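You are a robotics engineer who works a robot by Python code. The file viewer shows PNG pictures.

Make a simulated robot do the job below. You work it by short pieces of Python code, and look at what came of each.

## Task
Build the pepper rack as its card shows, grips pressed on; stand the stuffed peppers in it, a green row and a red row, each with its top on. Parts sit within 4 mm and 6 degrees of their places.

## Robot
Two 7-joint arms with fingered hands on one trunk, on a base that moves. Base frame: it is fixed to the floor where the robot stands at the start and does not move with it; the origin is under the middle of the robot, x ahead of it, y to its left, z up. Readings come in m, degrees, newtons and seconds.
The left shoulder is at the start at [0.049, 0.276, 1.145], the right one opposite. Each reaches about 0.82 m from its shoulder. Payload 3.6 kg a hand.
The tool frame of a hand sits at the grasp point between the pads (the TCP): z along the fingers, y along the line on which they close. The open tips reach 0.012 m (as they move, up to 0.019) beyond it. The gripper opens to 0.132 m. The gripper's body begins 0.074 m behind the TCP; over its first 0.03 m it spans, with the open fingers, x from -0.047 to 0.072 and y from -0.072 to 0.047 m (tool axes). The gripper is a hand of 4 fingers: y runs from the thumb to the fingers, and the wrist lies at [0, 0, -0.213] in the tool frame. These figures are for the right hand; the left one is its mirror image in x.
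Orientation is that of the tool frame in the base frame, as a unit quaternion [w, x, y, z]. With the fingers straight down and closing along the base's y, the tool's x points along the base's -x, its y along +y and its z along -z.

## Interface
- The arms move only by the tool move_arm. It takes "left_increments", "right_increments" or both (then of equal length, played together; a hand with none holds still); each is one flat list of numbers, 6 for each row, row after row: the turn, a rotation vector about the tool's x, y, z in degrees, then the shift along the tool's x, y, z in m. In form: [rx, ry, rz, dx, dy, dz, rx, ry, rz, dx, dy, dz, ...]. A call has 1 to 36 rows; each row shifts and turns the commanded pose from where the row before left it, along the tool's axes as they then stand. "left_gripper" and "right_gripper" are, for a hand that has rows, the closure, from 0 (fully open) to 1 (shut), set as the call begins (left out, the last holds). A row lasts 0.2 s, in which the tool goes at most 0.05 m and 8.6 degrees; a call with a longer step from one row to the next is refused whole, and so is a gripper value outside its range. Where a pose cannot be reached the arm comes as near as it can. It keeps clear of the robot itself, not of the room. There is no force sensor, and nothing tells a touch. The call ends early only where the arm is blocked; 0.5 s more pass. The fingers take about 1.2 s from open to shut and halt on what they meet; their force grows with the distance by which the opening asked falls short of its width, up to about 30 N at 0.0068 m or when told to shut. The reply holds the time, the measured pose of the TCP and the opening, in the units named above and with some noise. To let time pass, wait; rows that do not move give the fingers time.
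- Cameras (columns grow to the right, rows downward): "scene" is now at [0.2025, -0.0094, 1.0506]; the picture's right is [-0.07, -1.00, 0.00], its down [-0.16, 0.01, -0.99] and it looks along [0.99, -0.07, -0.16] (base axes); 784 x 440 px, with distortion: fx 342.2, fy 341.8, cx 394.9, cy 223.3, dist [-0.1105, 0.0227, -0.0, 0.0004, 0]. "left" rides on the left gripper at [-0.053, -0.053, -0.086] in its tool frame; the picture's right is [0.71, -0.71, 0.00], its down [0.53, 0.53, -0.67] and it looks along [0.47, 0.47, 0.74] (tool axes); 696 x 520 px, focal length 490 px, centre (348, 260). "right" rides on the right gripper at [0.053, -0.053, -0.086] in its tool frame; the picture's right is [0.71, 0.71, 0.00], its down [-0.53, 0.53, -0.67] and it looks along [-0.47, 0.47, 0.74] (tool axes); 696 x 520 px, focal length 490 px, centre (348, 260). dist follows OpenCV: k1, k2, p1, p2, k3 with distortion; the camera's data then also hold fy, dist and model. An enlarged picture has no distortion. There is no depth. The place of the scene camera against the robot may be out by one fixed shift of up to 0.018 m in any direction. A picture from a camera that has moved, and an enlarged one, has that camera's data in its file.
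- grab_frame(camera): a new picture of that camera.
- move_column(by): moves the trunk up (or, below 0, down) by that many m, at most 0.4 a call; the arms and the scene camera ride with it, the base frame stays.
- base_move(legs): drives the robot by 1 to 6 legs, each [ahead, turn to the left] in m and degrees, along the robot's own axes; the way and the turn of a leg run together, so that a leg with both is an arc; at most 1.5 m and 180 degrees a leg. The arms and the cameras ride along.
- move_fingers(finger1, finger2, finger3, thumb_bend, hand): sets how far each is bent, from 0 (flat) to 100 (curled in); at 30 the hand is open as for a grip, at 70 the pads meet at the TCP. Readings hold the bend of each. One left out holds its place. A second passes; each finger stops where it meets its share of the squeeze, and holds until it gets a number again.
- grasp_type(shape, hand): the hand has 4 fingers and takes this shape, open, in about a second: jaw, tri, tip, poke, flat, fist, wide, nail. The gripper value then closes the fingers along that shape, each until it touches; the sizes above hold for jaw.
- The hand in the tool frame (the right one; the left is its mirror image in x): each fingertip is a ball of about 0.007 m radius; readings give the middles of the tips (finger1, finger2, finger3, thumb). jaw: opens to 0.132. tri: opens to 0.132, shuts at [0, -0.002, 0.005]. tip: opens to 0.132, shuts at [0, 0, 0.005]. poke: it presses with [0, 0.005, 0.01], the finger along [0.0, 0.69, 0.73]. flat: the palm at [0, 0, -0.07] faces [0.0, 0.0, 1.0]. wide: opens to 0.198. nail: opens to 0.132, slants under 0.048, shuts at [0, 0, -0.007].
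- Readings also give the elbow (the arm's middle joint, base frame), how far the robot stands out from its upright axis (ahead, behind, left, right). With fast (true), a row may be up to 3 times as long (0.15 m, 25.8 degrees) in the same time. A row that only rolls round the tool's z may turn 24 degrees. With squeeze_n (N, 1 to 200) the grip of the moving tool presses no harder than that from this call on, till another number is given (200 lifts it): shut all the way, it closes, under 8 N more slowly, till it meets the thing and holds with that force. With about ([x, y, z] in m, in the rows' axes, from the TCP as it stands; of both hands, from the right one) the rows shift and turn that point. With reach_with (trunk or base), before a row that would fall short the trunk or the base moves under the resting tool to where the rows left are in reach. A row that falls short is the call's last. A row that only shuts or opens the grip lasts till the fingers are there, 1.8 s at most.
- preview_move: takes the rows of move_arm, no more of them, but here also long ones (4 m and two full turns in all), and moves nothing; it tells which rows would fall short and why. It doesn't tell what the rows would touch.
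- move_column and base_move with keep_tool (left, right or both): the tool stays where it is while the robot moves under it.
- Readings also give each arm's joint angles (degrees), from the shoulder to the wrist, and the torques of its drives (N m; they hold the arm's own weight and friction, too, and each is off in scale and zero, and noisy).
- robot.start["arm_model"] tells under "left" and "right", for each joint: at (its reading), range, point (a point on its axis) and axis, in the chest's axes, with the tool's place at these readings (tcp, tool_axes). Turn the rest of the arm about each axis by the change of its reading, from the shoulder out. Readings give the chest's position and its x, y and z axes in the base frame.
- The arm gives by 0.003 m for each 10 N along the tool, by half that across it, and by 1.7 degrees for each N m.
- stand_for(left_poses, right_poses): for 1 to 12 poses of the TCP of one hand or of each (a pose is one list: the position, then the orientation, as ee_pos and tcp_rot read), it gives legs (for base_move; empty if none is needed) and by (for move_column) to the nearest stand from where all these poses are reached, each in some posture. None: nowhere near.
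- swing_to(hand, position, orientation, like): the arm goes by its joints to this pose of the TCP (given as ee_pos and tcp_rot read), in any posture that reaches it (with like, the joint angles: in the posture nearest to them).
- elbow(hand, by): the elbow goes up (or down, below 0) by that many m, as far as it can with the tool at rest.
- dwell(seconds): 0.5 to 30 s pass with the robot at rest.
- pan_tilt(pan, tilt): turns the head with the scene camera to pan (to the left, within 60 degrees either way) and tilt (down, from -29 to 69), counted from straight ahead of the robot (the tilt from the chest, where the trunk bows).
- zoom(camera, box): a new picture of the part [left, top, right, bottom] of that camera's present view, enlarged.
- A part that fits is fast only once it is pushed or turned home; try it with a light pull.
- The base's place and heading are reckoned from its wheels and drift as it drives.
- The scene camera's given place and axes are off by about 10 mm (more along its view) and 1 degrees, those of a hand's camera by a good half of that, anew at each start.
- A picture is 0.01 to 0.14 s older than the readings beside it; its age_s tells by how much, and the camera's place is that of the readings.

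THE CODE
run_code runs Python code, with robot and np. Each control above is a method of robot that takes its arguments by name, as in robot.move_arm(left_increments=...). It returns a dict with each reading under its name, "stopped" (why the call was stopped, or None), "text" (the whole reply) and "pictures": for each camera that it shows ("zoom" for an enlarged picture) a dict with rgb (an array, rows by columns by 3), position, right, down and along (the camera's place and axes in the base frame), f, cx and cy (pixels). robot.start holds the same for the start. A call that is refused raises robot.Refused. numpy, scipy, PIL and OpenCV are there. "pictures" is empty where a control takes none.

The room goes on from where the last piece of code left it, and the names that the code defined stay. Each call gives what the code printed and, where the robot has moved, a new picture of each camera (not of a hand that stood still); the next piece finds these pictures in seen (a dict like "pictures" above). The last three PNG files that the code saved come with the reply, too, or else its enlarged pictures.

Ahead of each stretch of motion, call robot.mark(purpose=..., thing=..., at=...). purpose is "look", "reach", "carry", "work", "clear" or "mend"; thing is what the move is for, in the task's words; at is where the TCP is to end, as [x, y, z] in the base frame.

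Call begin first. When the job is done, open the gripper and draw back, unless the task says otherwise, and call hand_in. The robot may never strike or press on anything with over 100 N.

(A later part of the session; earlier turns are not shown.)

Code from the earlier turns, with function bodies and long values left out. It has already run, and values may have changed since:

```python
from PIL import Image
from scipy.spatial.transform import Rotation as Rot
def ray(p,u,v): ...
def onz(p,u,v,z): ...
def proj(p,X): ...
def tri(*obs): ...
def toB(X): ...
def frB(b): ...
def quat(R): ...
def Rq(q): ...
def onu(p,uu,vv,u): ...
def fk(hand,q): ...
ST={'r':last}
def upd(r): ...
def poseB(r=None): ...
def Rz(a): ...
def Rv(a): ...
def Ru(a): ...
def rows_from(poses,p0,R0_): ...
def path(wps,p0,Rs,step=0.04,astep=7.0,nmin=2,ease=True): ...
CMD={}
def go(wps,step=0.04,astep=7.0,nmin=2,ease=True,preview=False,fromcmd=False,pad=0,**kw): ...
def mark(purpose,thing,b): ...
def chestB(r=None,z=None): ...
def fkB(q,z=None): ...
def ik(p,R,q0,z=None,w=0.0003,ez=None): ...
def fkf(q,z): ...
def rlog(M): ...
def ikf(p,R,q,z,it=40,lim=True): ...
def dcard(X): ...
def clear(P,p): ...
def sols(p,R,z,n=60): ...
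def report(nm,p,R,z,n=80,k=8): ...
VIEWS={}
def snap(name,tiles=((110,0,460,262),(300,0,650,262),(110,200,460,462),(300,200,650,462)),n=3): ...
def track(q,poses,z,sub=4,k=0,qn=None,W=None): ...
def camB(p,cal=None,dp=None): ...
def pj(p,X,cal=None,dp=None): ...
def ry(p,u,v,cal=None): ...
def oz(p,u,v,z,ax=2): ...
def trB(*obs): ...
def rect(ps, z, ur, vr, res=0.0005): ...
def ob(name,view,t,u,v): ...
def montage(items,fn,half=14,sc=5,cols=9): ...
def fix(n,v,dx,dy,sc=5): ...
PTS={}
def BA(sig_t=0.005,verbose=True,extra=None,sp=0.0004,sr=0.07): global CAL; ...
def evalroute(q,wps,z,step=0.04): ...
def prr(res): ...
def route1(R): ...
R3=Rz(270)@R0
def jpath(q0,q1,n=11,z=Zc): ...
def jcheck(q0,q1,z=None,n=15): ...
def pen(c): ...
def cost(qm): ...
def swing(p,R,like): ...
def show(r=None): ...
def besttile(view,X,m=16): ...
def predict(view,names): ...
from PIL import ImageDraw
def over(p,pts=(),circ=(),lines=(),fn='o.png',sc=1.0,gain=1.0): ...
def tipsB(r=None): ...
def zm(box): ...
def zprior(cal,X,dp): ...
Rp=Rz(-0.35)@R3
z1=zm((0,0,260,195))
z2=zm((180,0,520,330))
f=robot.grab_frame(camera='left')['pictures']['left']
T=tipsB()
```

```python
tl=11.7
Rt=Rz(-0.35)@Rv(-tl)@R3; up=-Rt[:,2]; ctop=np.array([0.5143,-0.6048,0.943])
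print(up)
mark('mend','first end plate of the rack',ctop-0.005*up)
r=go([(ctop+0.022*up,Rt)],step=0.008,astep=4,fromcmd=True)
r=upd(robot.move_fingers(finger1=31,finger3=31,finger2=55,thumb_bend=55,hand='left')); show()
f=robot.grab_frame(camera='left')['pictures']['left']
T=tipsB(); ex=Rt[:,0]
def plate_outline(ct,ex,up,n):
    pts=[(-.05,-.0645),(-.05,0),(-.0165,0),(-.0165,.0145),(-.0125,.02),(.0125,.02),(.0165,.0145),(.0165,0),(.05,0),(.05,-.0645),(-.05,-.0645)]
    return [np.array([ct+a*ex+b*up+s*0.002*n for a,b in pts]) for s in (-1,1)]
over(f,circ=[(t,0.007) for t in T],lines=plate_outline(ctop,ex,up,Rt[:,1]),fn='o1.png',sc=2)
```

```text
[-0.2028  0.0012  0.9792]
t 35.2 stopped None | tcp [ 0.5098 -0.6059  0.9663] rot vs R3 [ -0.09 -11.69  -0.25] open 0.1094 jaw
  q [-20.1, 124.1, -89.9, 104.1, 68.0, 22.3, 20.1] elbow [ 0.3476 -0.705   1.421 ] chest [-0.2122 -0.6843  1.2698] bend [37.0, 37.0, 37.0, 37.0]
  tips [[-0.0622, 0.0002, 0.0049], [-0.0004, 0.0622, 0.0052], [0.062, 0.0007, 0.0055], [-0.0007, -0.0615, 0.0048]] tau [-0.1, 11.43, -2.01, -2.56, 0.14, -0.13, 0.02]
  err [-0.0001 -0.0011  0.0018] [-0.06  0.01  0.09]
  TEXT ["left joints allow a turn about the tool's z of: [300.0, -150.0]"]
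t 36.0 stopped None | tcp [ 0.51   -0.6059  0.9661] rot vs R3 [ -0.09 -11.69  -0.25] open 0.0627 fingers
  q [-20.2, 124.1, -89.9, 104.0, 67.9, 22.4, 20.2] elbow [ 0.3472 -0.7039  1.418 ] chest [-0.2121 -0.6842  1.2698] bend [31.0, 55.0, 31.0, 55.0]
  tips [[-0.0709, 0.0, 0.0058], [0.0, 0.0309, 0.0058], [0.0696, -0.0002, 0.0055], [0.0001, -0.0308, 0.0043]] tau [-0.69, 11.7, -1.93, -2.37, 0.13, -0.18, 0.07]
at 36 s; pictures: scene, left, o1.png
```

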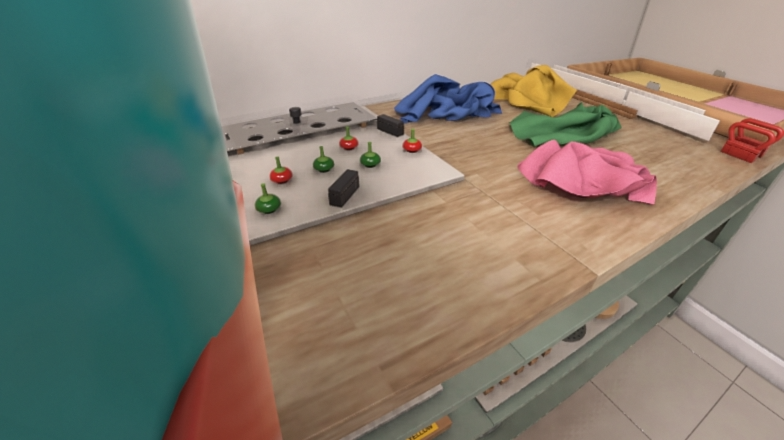

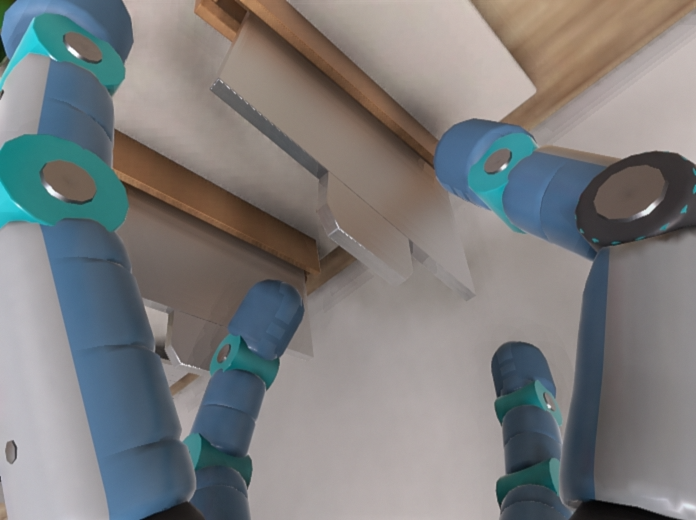

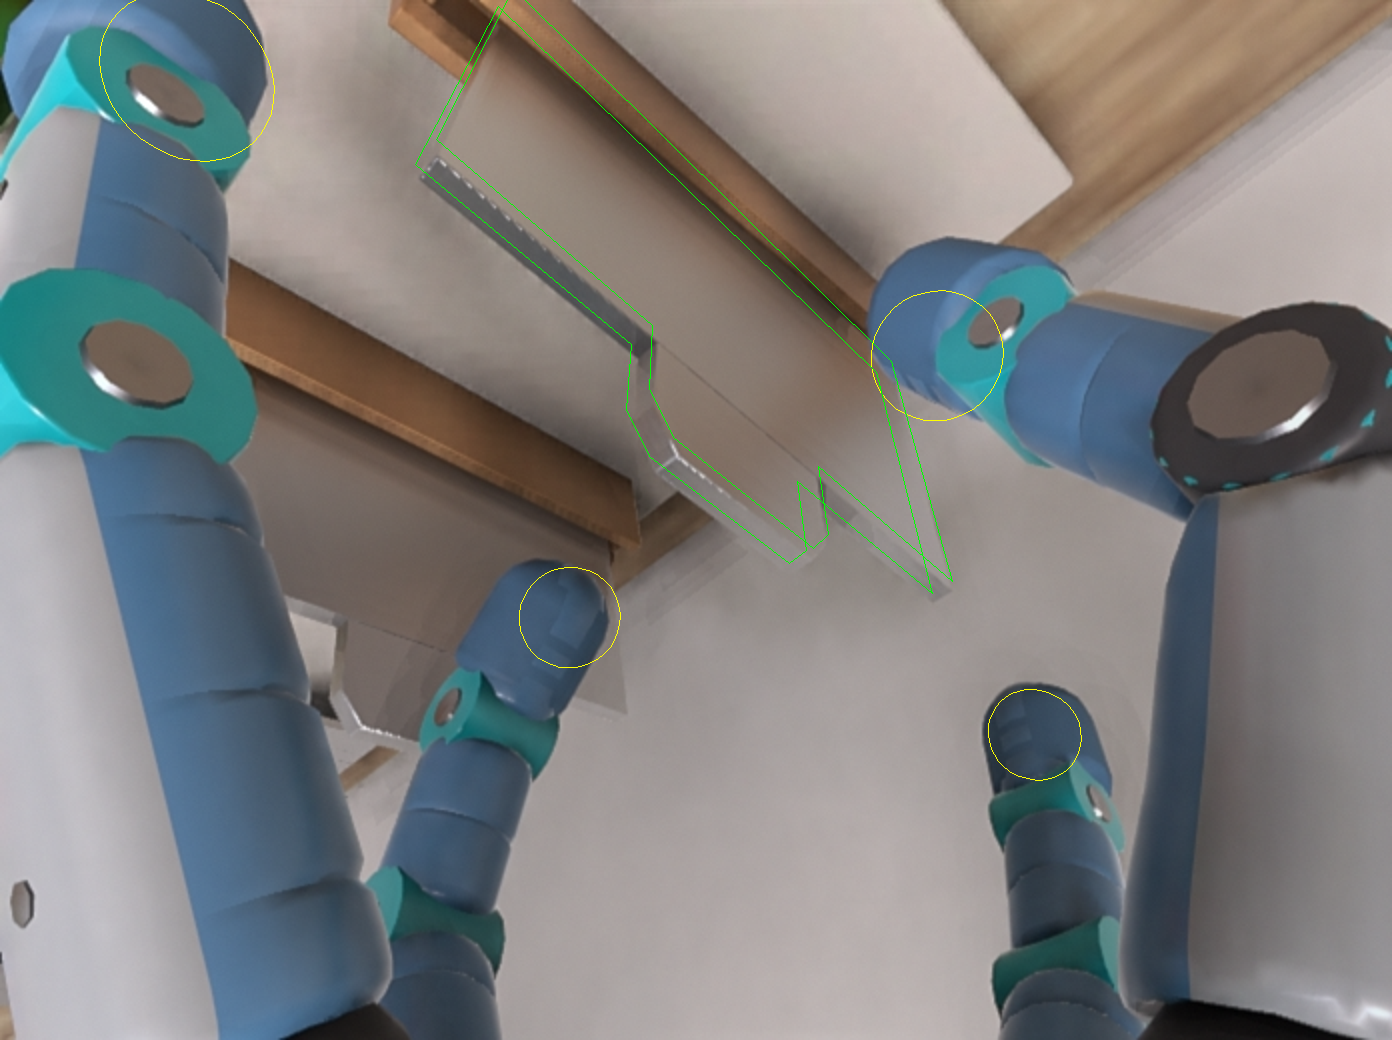

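```python
mark('reach','first end plate of the rack',ctop-0.005*up)
ctop=ctop+[0.0005,-0.0003,0]
r=go([(ctop-0.006*up,Rt)],step=0.008,fromcmd=True)
def grip(val,sq=None,n=1):
    kw={'squeeze_n':sq} if sq else {}
    r=upd(robot.move_arm(left_increments=[0.]*6*n,left_gripper=val,**kw)); show(); return r
if abs(poseB()[0][2]-CMD['p'][2])<0.003: r=grip(1.0,15)
```

```text
t 37.5 stopped None | tcp [ 0.5154 -0.6048  0.9383] rot vs R3 [ -0.09 -11.69  -0.25] open 0.063 fingers
  q [-19.2, 119.3, -88.9, 100.3, 68.7, 20.2, 19.4] elbow [ 0.3579 -0.696   1.3974] chest [-0.2123 -0.6842  1.2698] bend [31.0, 55.0, 31.0, 55.0]
  tips [[-0.0713, 0.0002, 0.0046], [0.0007, 0.03, 0.006], [0.0701, -0.0001, 0.0054], [0.0001, -0.0308, 0.0043]] tau [-0.76, 11.74, -1.75, -2.63, 0.02, -0.08, 0.11]
  err [-0.0006  0.0003  0.0012] [-0.06  0.01  0.09]
  TEXT ["left joints allow a turn about the tool's z of: [280.0, -150.0]"]
t 39.7 stopped None | tcp [ 0.517  -0.6045  0.9362] rot vs R3 [ -0.09 -11.69  -0.25] open 0.0328 jaw
  q [-19.2, 119.0, -88.9, 100.1, 68.7, 20.2, 19.5] elbow [ 0.3591 -0.6966  1.3947] chest [-0.2119 -0.6842  1.2698] bend [41.0, 70.0, 41.0, 69.0]
  tips [[-0.0543, -0.0001, 0.0055], [-0.0002, 0.0069, 0.0047], [0.0542, 0.0003, 0.0047], [-0.0003, -0.0063, 0.0041]] tau [-0.61, 12.96, -1.88, -2.83, 0.15, -0.21, 0.05]
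at 40 s; pictures: scene, left
```

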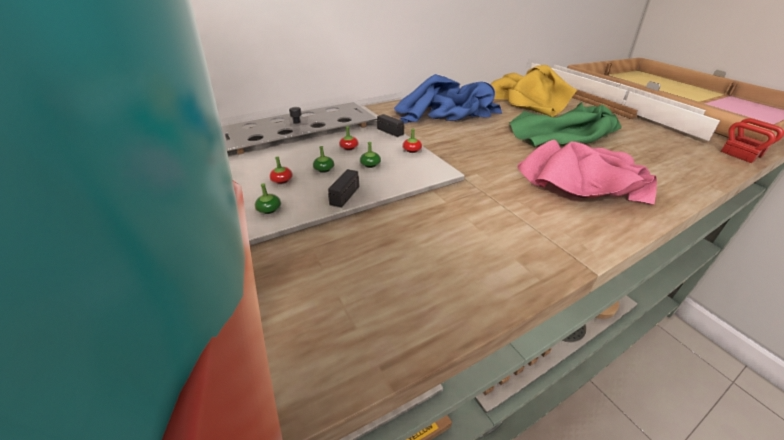

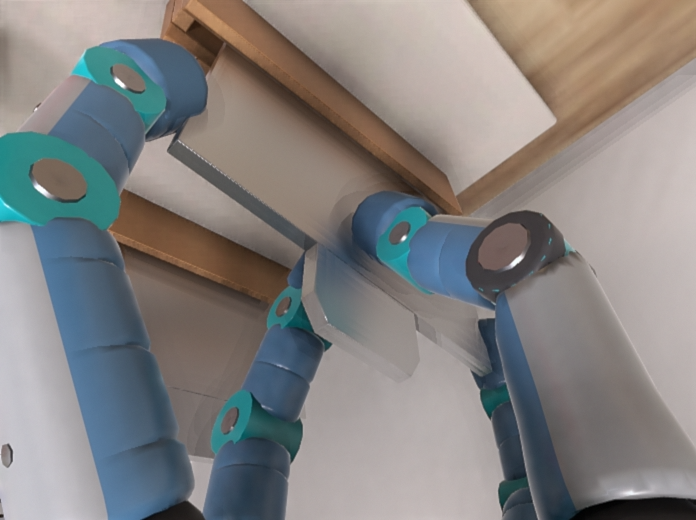

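```python
def bright(im,g=0.5): return (255*(im/255.)**g).astype(np.uint8)
ims=[bright(rect([VIEWS[n]['full']]+VIEWS[n]['tiles'],0.887,(0.25,0.47),(-0.58,-0.18),0.0004)) for n in 'LCB']
Image.fromarray(np.vstack(ims)).save('o1.png')
```

```text
at 40 s; pictures: o1.png
```

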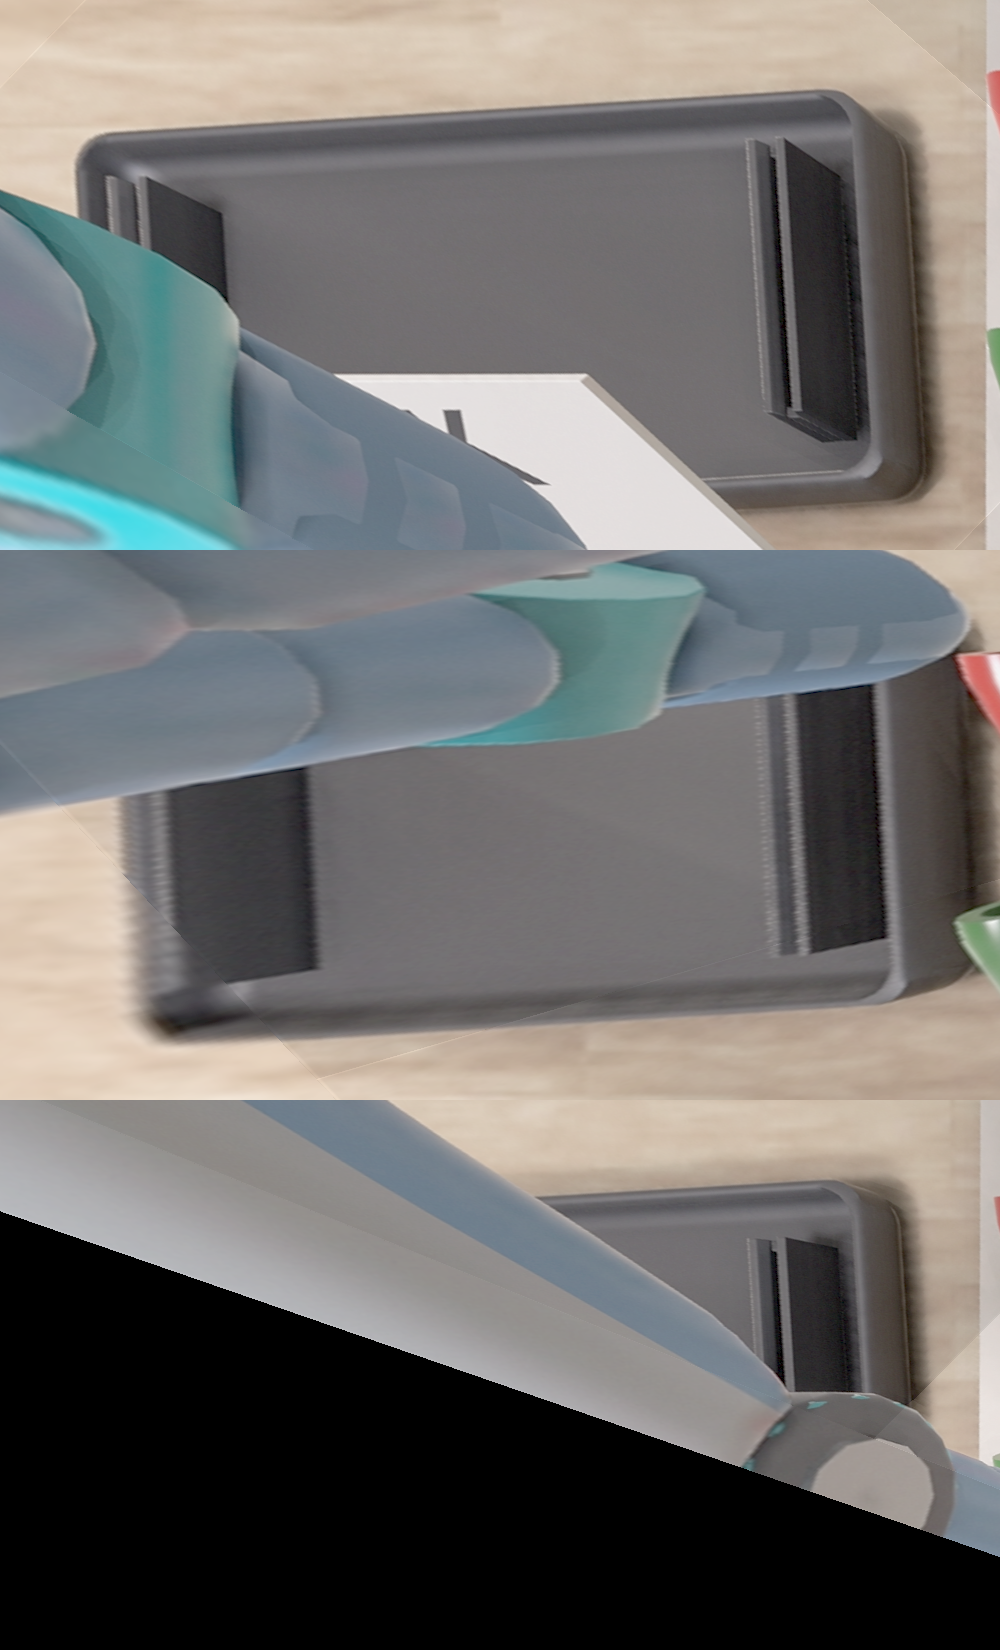

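```python
RT=Rz(3.7)@R3
def qnow(): return np.array(ST['r']['left_joint angles'])
def sim(wps,step=0.04):
    q=qnow(); z=chestB()[0][2]; p,R=CMD['p'],CMD['R']
    q,e,P=ikf(p,R,q,z)
    res=evalroute(q,[[(np.array(w[0],float),w[1]) for w in wps]],z,step=step); prr(res); return res
w1=[(CMD['p']+[-0.003,0,0.03],Rt)]
w2=[((0.50,-0.58,0.995),Rz(0.5)@Rv(-6)@R3),((0.42,-0.42,1.0),Rz(2)@R3),((0.343,-0.235,0.975),RT)]
res=sim(w1+w2)
def go2(parts,preview=False,**kw):
    # parts: list of (waypoints, step, astep); one flowing call
    p,R=CMD['p'],CMD['R']; poses=[]
    for i,(w,st,ast) in enumerate(parts):
        ps=path(w,p,R,st,ast,nmin=1,ease=st>0.02); poses+=ps; p,R=ps[-1]
    return goposes(poses,preview,**kw)
def goposes(poses,preview=False,pad=0,**kw):
    rows=rows_from(poses,CMD['p'],CMD['R'])+[0.]*6*pad
    if preview:
        r=robot.preview_move(left_increments=rows); print(len(poses),r['text'].split('\n')[0]); return r
    r=robot.move_arm(left_increments=rows,**kw); upd(r); CMD['p'],CMD['R']=np.array(poses[-1][0],float),poses[-1][1]
    show(r); p,R=poseB(r); print('  err',(p-CMD['p']).round(4),Rot.from_matrix(R@CMD['R'].T).as_rotvec(degrees=True).round(2))
    extra=[l for l in r['text'].split('\n') if not any(l.startswith(k) for k in ('clock','left_','right_','trunk travel','robot x','stands out','chest','head pan','left joints allow'))]
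    if extra: print('  TEXT',extra)
    return r
r=go2([(w1,0.01,4),(w2,0.035,6)],preview=True)
if 'every row' in r['text'] and res[0][1]>2:
    mark('carry','first end plate of the rack',(0.343,-0.235,0.975))
    r=go2([(w1,0.01,4),(w2,0.035,6)])
    v=snap('E',tiles=((110,0,460,262),(300,0,650,262),(230,40,480,227)))
```

```text
[ -52.   75. -118.   68.   88.   77.   -1.] mar 14 dq 10 err 0.0 clr [0.075 0.058 0.051] elb [ 0.34 -0.52  1.25]
18 every row is in reach
t 43.8 stopped None | tcp [ 0.3418 -0.2363  0.9751] rot vs R3 [-0.02 -0.11  3.95] open 0.0323 jaw
  q [-53.8, 75.2, -115.3, 67.8, 87.3, 76.1, -0.5] elbow [ 0.3369 -0.5158  1.258 ] chest [-0.212  -0.6838  1.2698] bend [41.0, 70.0, 42.0, 69.0]
  tips [[-0.0543, -0.0001, 0.0055], [-0.0002, 0.0069, 0.0047], [0.0542, 0.0003, 0.0047], [-0.0003, -0.0063, 0.0041]] tau [-11.53, 9.27, -5.66, -0.88, 0.16, -0.23, 0.07]
  err [-0.0012 -0.0013  0.0001] [-0.02 -0.11  0.25]
E cam pos sd [0. 0. 0.] keys 4 4
at 44 s; pictures: scene, left, 099_zoom.png, 100_zoom.png, 101_zoom.png
```

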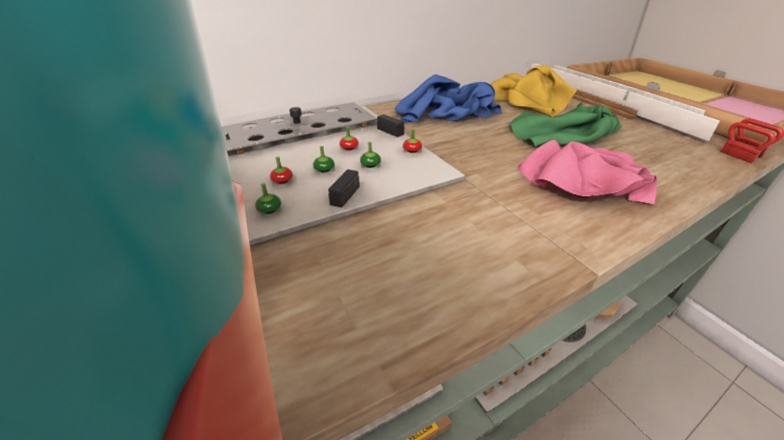

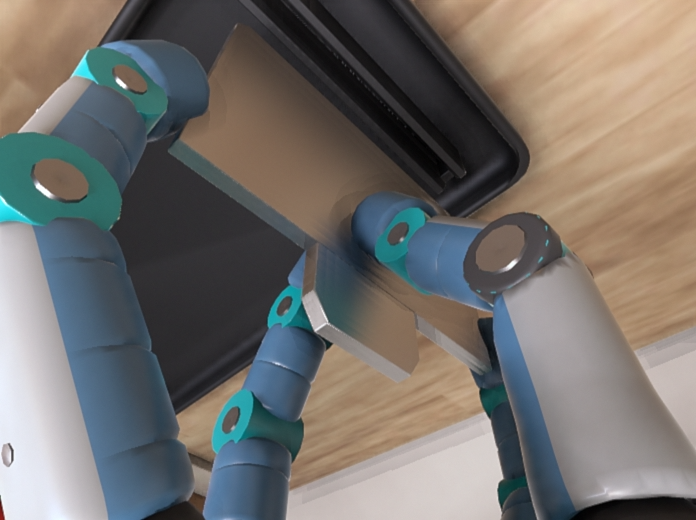

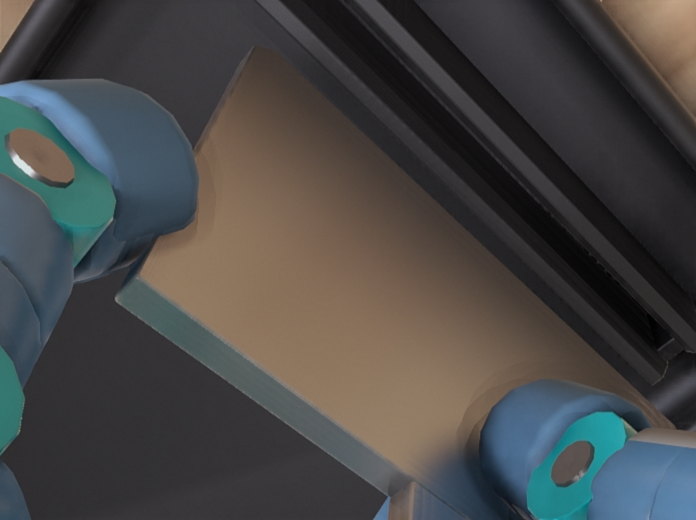

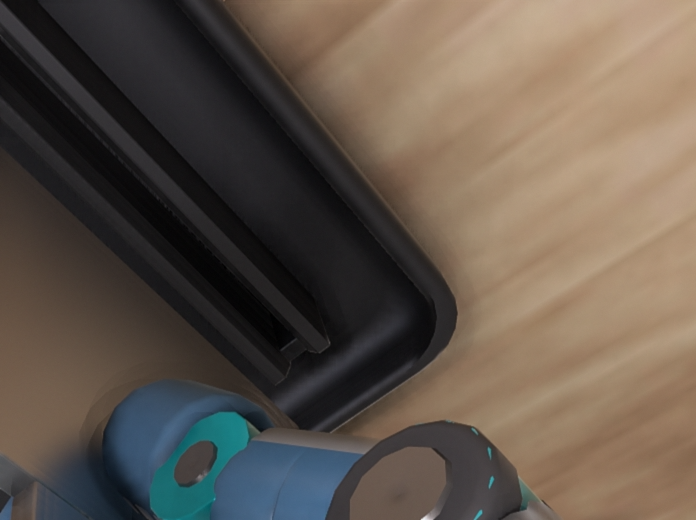

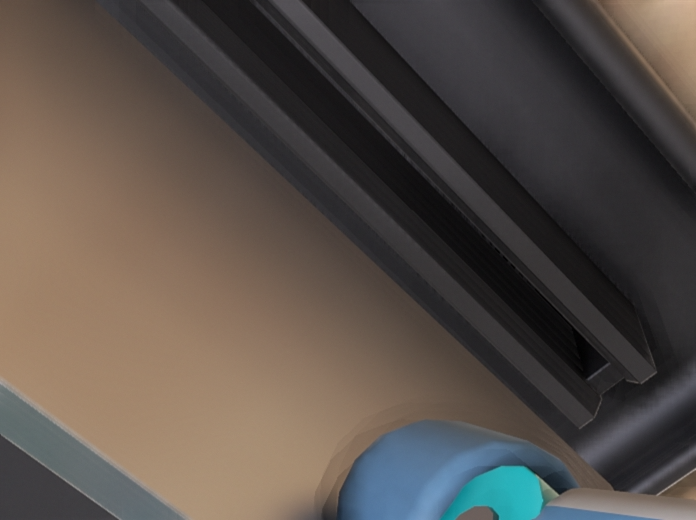

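```python
def rectgrid(ps,z,ur,vr,res,g=0.5,gs=0.01):
    im=Image.fromarray(bright(rect(ps,z,ur,vr,res),g)); d=ImageDraw.Draw(im)
    for u in np.arange(np.ceil(ur[0]/gs)*gs,ur[1],gs):
        y=(ur[1]-u)/res; d.line([0,y,8,y],fill=(255,255,0)); d.text((10,y-5),'%.3f'%u,fill=(255,255,0))
    for v in np.arange(np.ceil(vr[0]/gs)*gs,vr[1],gs):
        x=(vr[1]-v)/res; d.line([x,0,x,8],fill=(255,255,0)); d.text((x-15,10),'%.3f'%v,fill=(255,255,0))
    return np.array(im)
def vp(n): return [VIEWS[n]['full']]+VIEWS[n]['tiles']
ims=[rectgrid(vp(n),0.887,(0.28,0.42),(-0.27,-0.20),0.00015,0.45) for n in 'LE']
Image.fromarray(np.hstack(ims)).save('o1.png')
E_=VIEWS['E']['tiles']; p,R=poseB()
def inplane(pic,u,v,p0,n):
    c,d=ry(pic,u,v); return c+d*((p0-c)@n)/(d@n)
f0=p+R@np.array([0,0.0003-0.002,0])
for nm,(pic,u,v) in {'front shoulder +v':(E_[0],136,277),'bot chamfer a':(E_[0],255,47),'bot chamfer b':(E_[0],275,50),'bot edge':(E_[0],480,244),'bot edge2':(E_[0],670,424),'bot edge3':(E_[2],101,6),'bot edge4':(E_[2],608,487),'tab base':(E_[0],412,480),'back sh':(VIEWS['E']['full'],492,370)}.items():
    X=inplane(pic,u,v,f0,R[:,1]); print(nm,(X-p)@R,X)
```

```text
front shoulder +v [-0.0484 -0.0017 -0.0056] [ 0.2933 -0.2379  0.9806]
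bot chamfer a [-0.0483 -0.0017  0.0625] [ 0.2936 -0.2379  0.9126]
bot chamfer b [-0.0456 -0.0017  0.0675] [ 0.2963 -0.2377  0.9075]
bot edge [-0.0021 -0.0017  0.0665] [ 0.3397 -0.2347  0.9086]
bot edge2 [ 0.0504 -0.0017  0.0652] [ 0.3921 -0.2311  0.91  ]
bot edge3 [-0.0388 -0.0017  0.0673] [ 0.303  -0.2373  0.9077]
bot edge4 [ 0.0512 -0.0017  0.0649] [ 0.3928 -0.2311  0.9103]
tab base [-0.0139 -0.0017 -0.0057] [ 0.3278 -0.2355  0.9808]
back sh [ 0.0528 -0.0017 -0.0058] [ 0.3943 -0.2309  0.981 ]
at 44 s; pictures: o1.png
```

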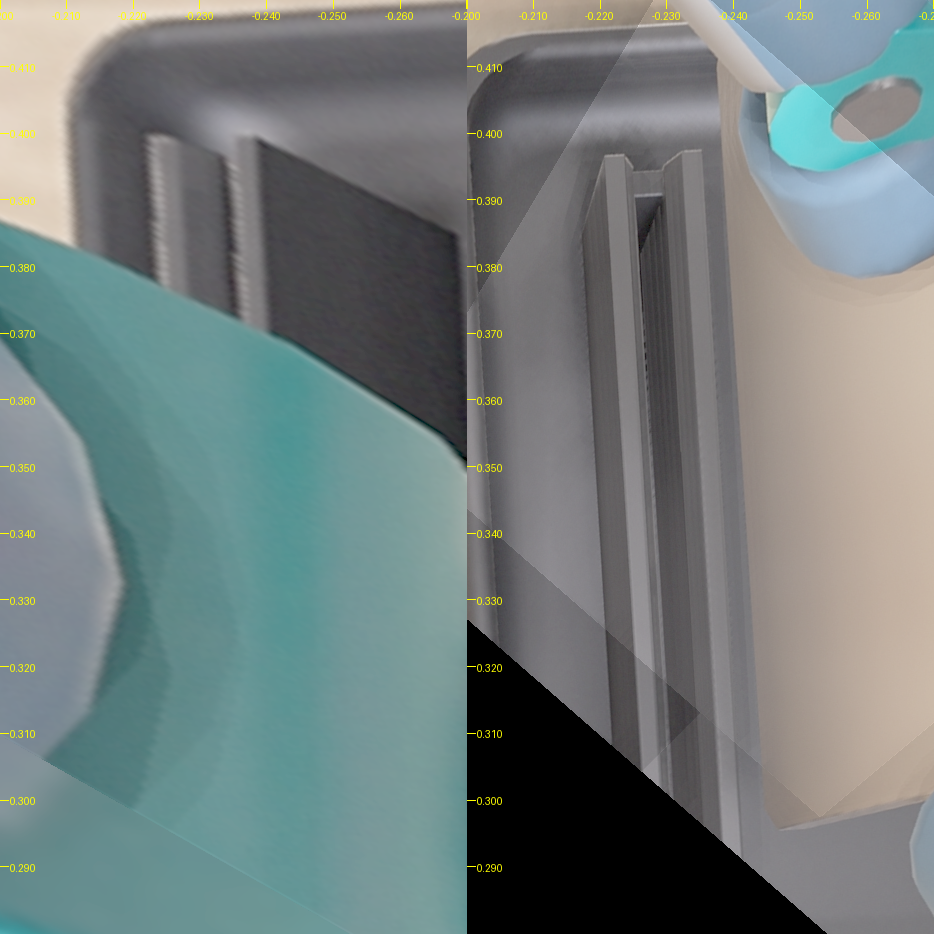

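```python
zb_=0.9128
a=oz(E_[2],101,6,zb_);b=oz(E_[2],608,487,zb_);c_=oz(E_[0],255,47,zb_+0.005)
yw=np.degrees(np.arctan2(b[1]-a[1],b[0]-a[0])); d_=(b-a)/np.linalg.norm(b-a); n_=np.array([-d_[1],d_[0],0])
cen=a+d_*((c_-a)@d_+0.05)-0.002*n_
print(a,b,c_,'yaw',yw,'centre',cen)
SLOTF=np.array([0.3439,-0.2316,0.8856]); YT=3.3
dyaw=np.clip(YT-yw,-1,1)
tgt=CMD['p']+(SLOTF+[0,0,0.004]-cen); Rn=Rz(dyaw)@CMD['R']
print(tgt,dyaw)
mark('carry','first end plate of the rack',tgt-[0,0,0.023])
r=go2([([(tgt,Rn)],0.008,3)])
v=snap('F',tiles=((200,0,520,240),))
Image.fromarray(rectgrid(vp('F'),0.8856,(0.28,0.42),(-0.27,-0.20),0.00015,0.45)).save('o1.png')
```

```text
[ 0.3023 -0.2356  0.9128] [ 0.3909 -0.2303  0.9128] [ 0.2931 -0.2361  0.9178] yaw 3.3876993423861457 centre [ 0.3431 -0.2351  0.9128]
[ 0.3438 -0.2315  0.9518] -0.08769934238614585
t 44.8 stopped None | tcp [ 0.3438 -0.231   0.952 ] rot vs R3 [-0.02 -0.11  3.95] open 0.032 jaw
  q [-52.8, 72.6, -114.2, 64.4, 87.6, 73.7, 0.8] elbow [ 0.3307 -0.5053  1.2449] chest [-0.2113 -0.6821  1.2699] bend [41.0, 70.0, 42.0, 69.0]
  tips [[-0.0543, -0.0001, 0.0055], [-0.0002, 0.0069, 0.0047], [0.0542, 0.0003, 0.0047], [0.0001, -0.006, 0.0048]] tau [-11.71, 9.2, -5.35, -0.76, 0.1, -0.15, 0.02]
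  err [0.     0.0004 0.0002] [-0.02 -0.11  0.34]
F cam pos sd [0. 0. 0.] keys 4 4
at 45 s; pictures: scene, left, o1.png
```

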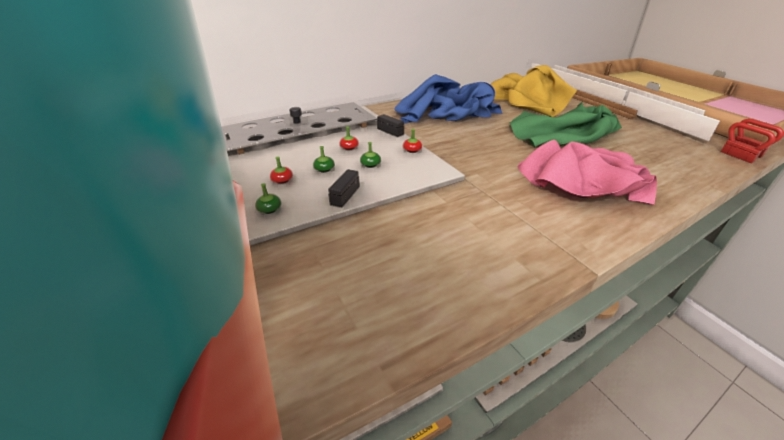

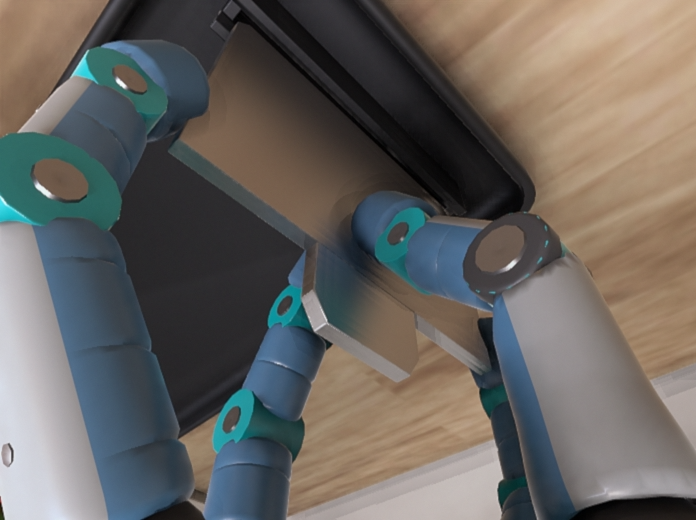

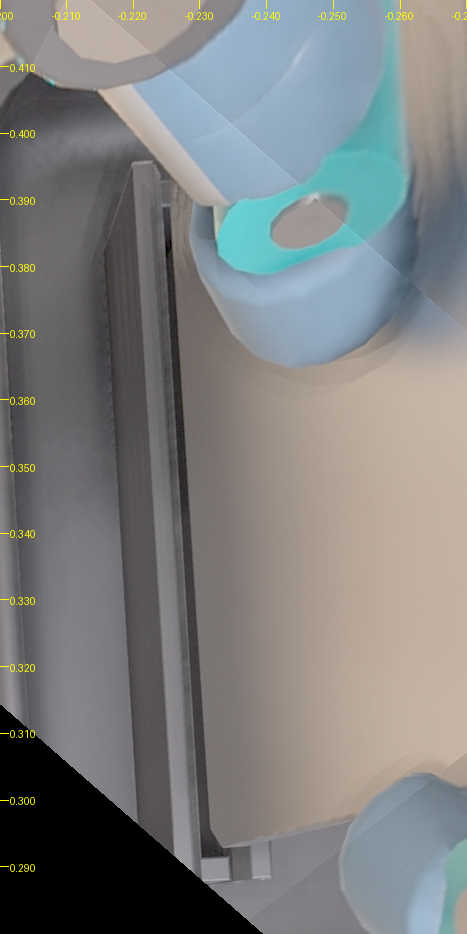

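```python
t1=CMD['p']+[-0.0007,-0.0004,-0.004]; t2=t1+[0,0,-0.019]
mark('work','first end plate of the rack',t2)
r=go2([([(t1,CMD['R'])],0.004,3),([(t2,CMD['R'])],0.004,3)])
v=snap('G',tiles=((200,0,520,240),))
```

```text
t 46.8 stopped None | tcp [ 0.3428 -0.2313  0.9284] rot vs R3 [-0.02 -0.11  3.84] open 0.0317 jaw
  q [-51.6, 70.7, -113.2, 62.5, 87.9, 71.4, 1.3] elbow [ 0.3257 -0.5063  1.2342] chest [-0.2111 -0.6822  1.2699] bend [42.0, 70.0, 42.0, 71.0]
  tips [[-0.0543, -0.0001, 0.0055], [-0.0002, 0.0069, 0.0047], [0.0542, 0.0003, 0.0047], [0.0001, -0.006, 0.0048]] tau [-12.79, 8.25, -5.25, -0.22, -0.12, -0.19, 0.03]
  err [-0.0002  0.0006 -0.0004] [-0.02 -0.11  0.23]
G cam pos sd [0. 0. 0.] keys 4 4
at 47 s; pictures: scene, left, 113_zoom.png
```

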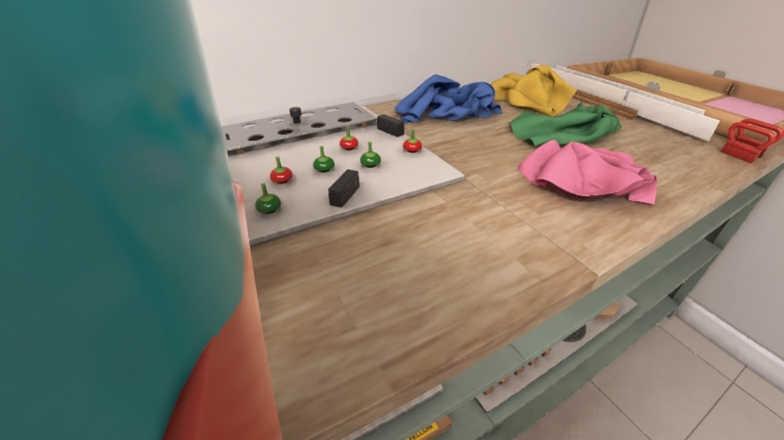

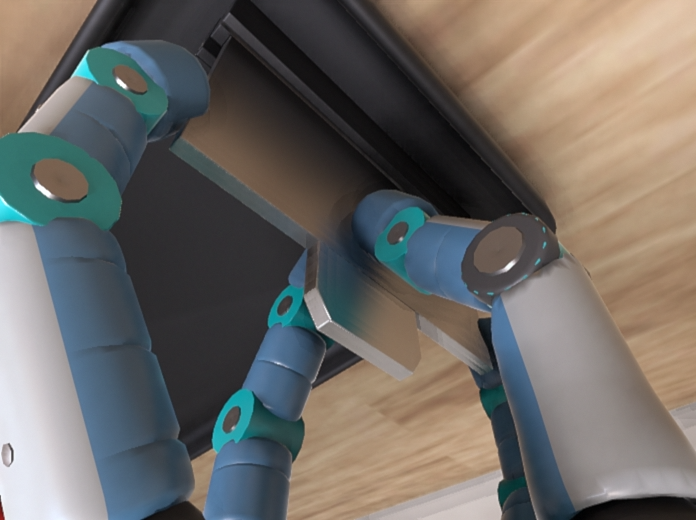

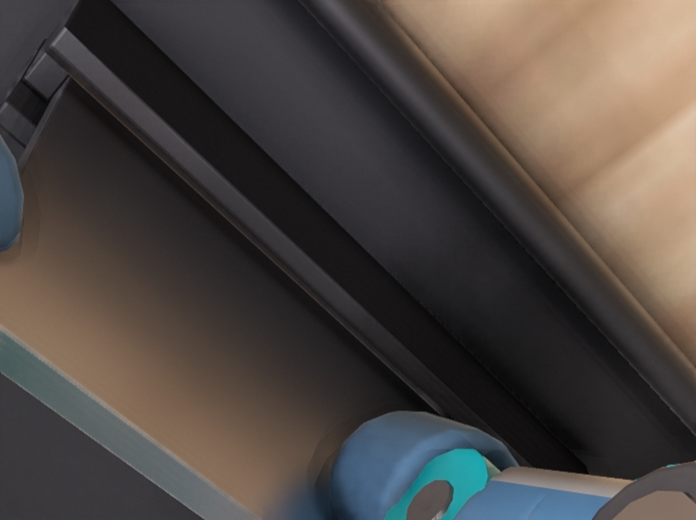

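```python
r=go2([([(CMD['p']+[0,0,-0.006],CMD['R'])],0.003,3)])
v=snap('G2',tiles=((200,0,520,240),),n=1)
print(toB(VIEWS['G']['full']['position']),toB(VIEWS['G2']['full']['position']))
```

```text
t 47.9 stopped None | tcp [ 0.3428 -0.2309  0.9257] rot vs R3 [ 0.11 -0.02  3.84] open 0.0317 jaw
  q [-51.3, 70.3, -113.1, 61.8, 87.8, 70.8, 1.8] elbow [ 0.3263 -0.5078  1.2316] chest [-0.2115 -0.6845  1.2699] bend [41.0, 70.0, 42.0, 71.0]
  tips [[-0.0543, -0.0001, 0.0055], [-0.0002, 0.0069, 0.0047], [0.0542, 0.0003, 0.0047], [0.0001, -0.006, 0.0048]] tau [-10.55, 8.35, -3.89, -0.66, 0.19, -0.07, 0.02]
  err [-0.0003  0.0009  0.0029] [ 0.11 -0.02  0.23]
G2 cam pos sd [0. 0. 0.] keys 4 4
[ 0.2862 -0.1822  1.0144] [ 0.2874 -0.1834  1.0115]
at 48 s; pictures: scene, left, 117_zoom.png
```

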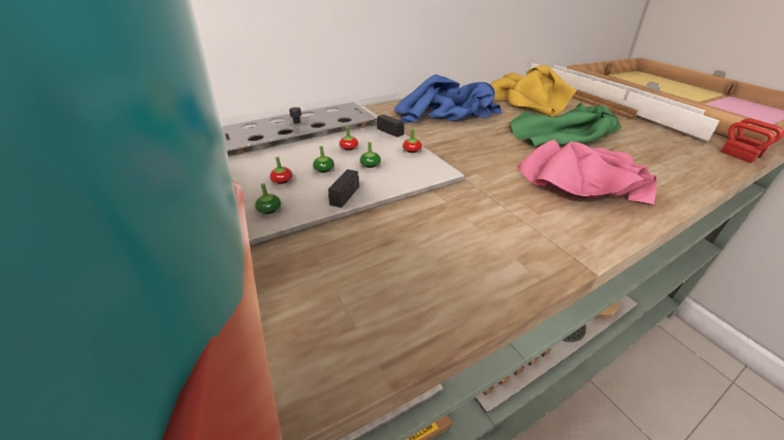

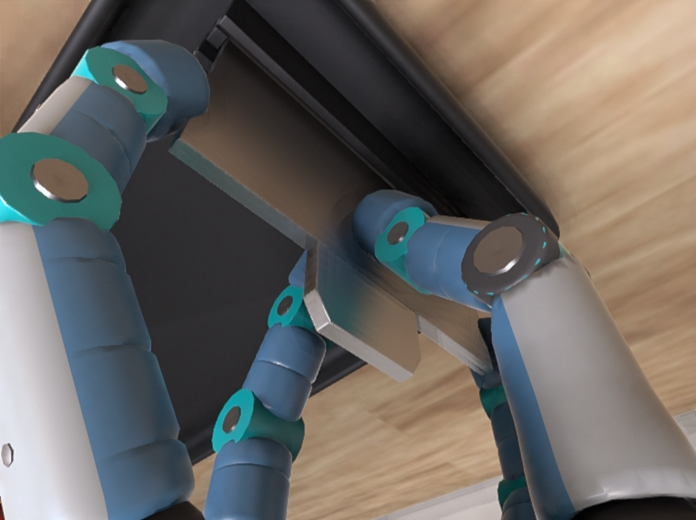

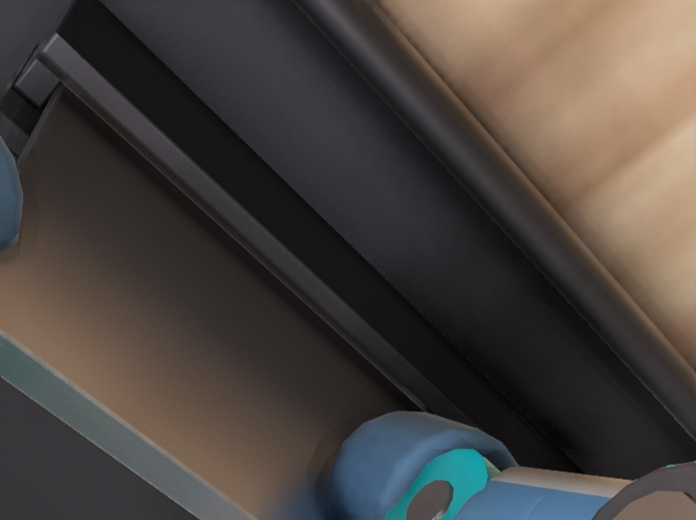

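```python
P2=np.array([0.5187,-0.6853,0.9365]); Rp=Rz(-0.3)@R3
c0=CMD['p'].copy()
mark('clear','first end plate of the rack',c0+[0,0,0.06])
w0=[(c0+[0,0,0.003],CMD['R'])]
w=[(c0+[0,0,0.065],CMD['R']),((0.45,-0.48,1.005),Rz(1.5)@R3),(P2+[0,0,0.04],Rp)]
res=sim(w)
r=goposes([w0[0],w0[0]],left_gripper=0.05)
r=go2([(w,0.04,6)],preview=True)
if 'every row' in r['text'] and res[0][1]>2:
    mark('reach','second end plate of the rack',P2+[0,0,-0.006])
    r=go2([(w,0.04,6)])
    f=robot.grab_frame(camera='left')['pictures']['left']
    over(f,lines=plate_outline(P2,Rp[:,0],-Rp[:,2],Rp[:,1]),fn='o1.png',sc=2)
```

```text
[-37. 126. -64.  93.  28.  33.  69.] mar 11 dq 10 err 0.0 clr [0.071 0.036 0.053] elb [ 0.35 -0.74  1.42]
t 48.8 stopped None | tcp [ 0.3434 -0.2324  0.9242] rot vs R3 [-0.02 -0.11  3.84] open 0.0573 jaw
  q [-51.3, 70.6, -113.0, 62.4, 87.7, 70.8, 1.5] elbow [ 0.3256 -0.5048  1.2355] chest [-0.2113 -0.6844  1.2699] bend [35.0, 62.0, 35.0, 61.0]
  tips [[-0.064, -0.0001, 0.0047], [-0.0008, 0.0197, 0.0046], [0.0649, 0.0, 0.0047], [0.0003, -0.0207, 0.0045]] tau [-11.07, 8.35, -4.67, -0.88, 0.09, -0.13, 0.05]
  err [ 0.0004 -0.0006 -0.0016] [-0.02 -0.11  0.23]
16 every row is in reach
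t 53.0 stopped None | tcp [ 0.5177 -0.6839  0.9778] rot vs R3 [ 0.02  0.11 -0.61] open 0.1248 jaw
  q [-37.0, 126.3, -64.7, 92.9, 27.9, 33.5, 68.4] elbow [ 0.3465 -0.7357  1.4179] chest [-0.2128 -0.6832  1.2715] bend [32.0, 32.0, 32.0, 32.0]
  tips [[-0.0713, 0.0005, 0.0052], [-0.0009, 0.0691, 0.0052], [0.0703, 0.0002, 0.0047], [-0.0001, -0.0704, 0.0051]] tau [2.0, 9.9, -1.74, -3.2, 0.17, -0.01, 0.04]
  err [-0.001   0.0014  0.0013] [ 0.02  0.11 -0.31]
at 53 s; pictures: scene, left, o1.png
```

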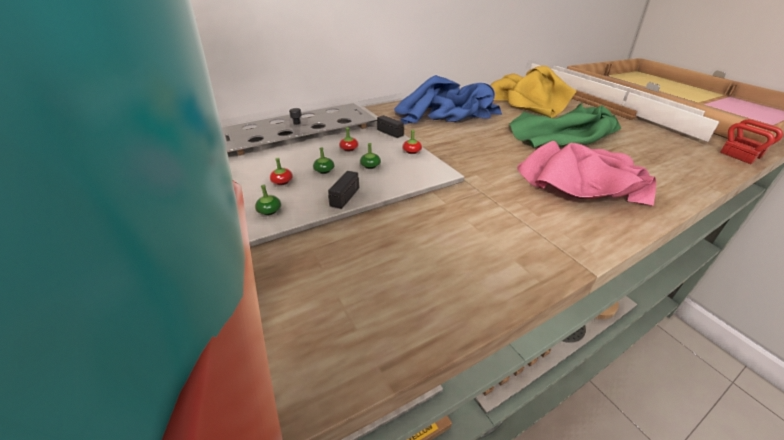

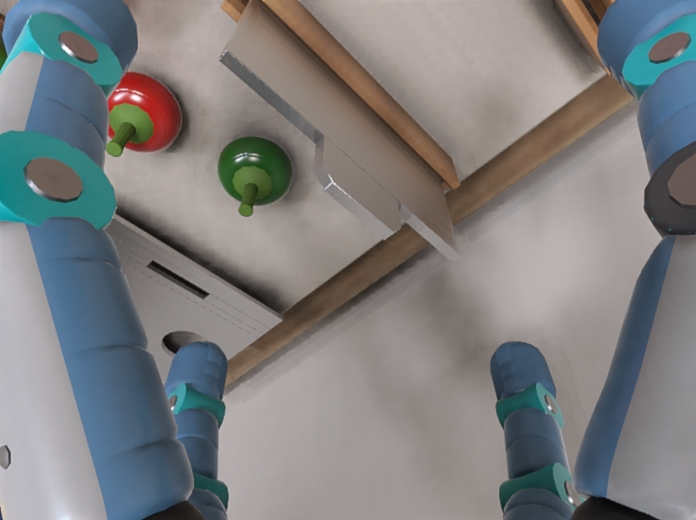

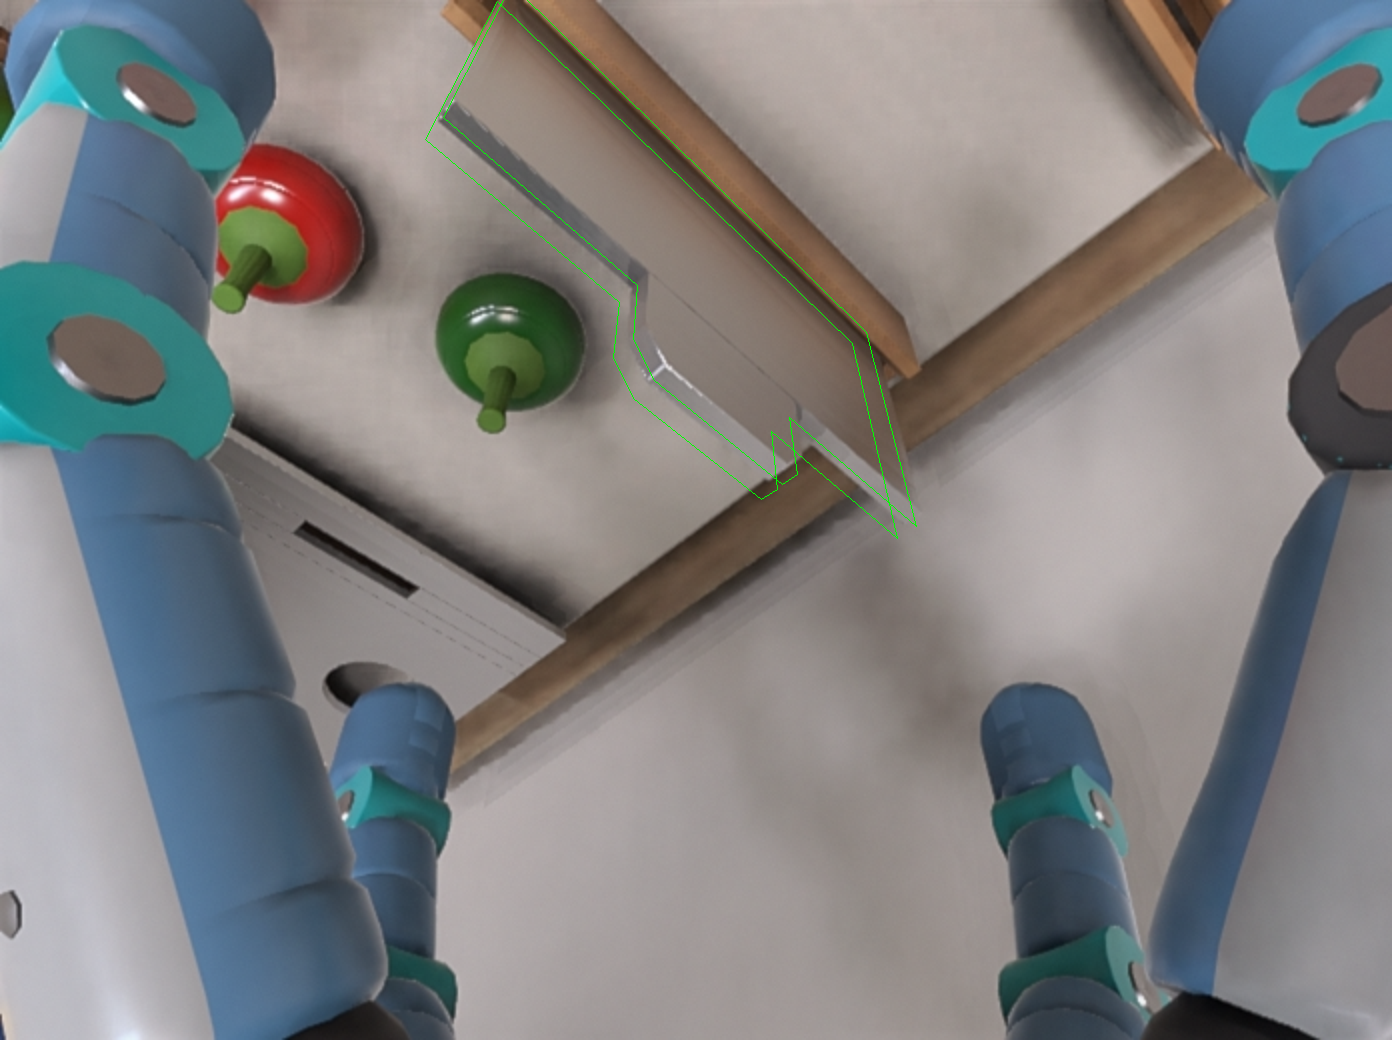

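```python
print('gD',pj(f,PTS['gD']),oz(f,245.6,209.6,PTS['gD'][2]),PTS['gD'])
print('rD',pj(f,PTS['rD']),oz(f,114.5,148.5,PTS['rD'][2]),PTS['rD'])
print('p2f',oz(f,219.5,59.5,0.9365),PTS['p2f'])
print('p2b',oz(f,451.5,261.5,0.9365),PTS['p2b'])
p,R=poseB(); print((toB(f['position'])-p)@R, f['age_s'])
g=robot.grab_frame(camera='left'); print(g['text'],g['taken']); f2=g['pictures']['left']; print(toB(f2['position']),toB(f['position']),toB(seen['left']['position']))
for n in VIEWS:
    if n!='L': print(n,toB(VIEWS[n]['full']['position']))
z1=zm((90,20,480,312)); over(z1,pts=[PTS['gD'],PTS['rD'],PTS['p2f'],PTS['p2b']],fn='o1.png',sc=1.5)
```

```text
gD [243.2656 216.0506] [ 0.5118 -0.7381  0.9062] [ 0.5131 -0.7413  0.9062]
rD [110.9865 155.8642] [ 0.4622 -0.749   0.9063] [ 0.4627 -0.7527  0.9063]
p2f [ 0.4685 -0.6836  0.9365] [ 0.4689 -0.6869  0.9367]
p2b [ 0.5666 -0.6847  0.9365] [ 0.5685 -0.6874  0.9365]
[-0.0531 -0.0541 -0.0849] 0.035
taken 
[ 0.4653 -0.6292  1.0628] [ 0.4653 -0.6292  1.0628] [ 0.4653 -0.6292  1.0628]
A [ 0.2075 -1.0555  1.2051]
B [ 0.3465 -0.8117  1.1628]
C [ 0.4165 -1.0532  1.1369]
D [ 0.4536 -0.5482  1.116 ]
E [ 0.2865 -0.186   1.0614]
F [ 0.2859 -0.1809  1.0372]
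G [ 0.2862 -0.1822  1.0144]
G2 [ 0.2874 -0.1834  1.0115]
at 53 s; pictures: o1.png
```

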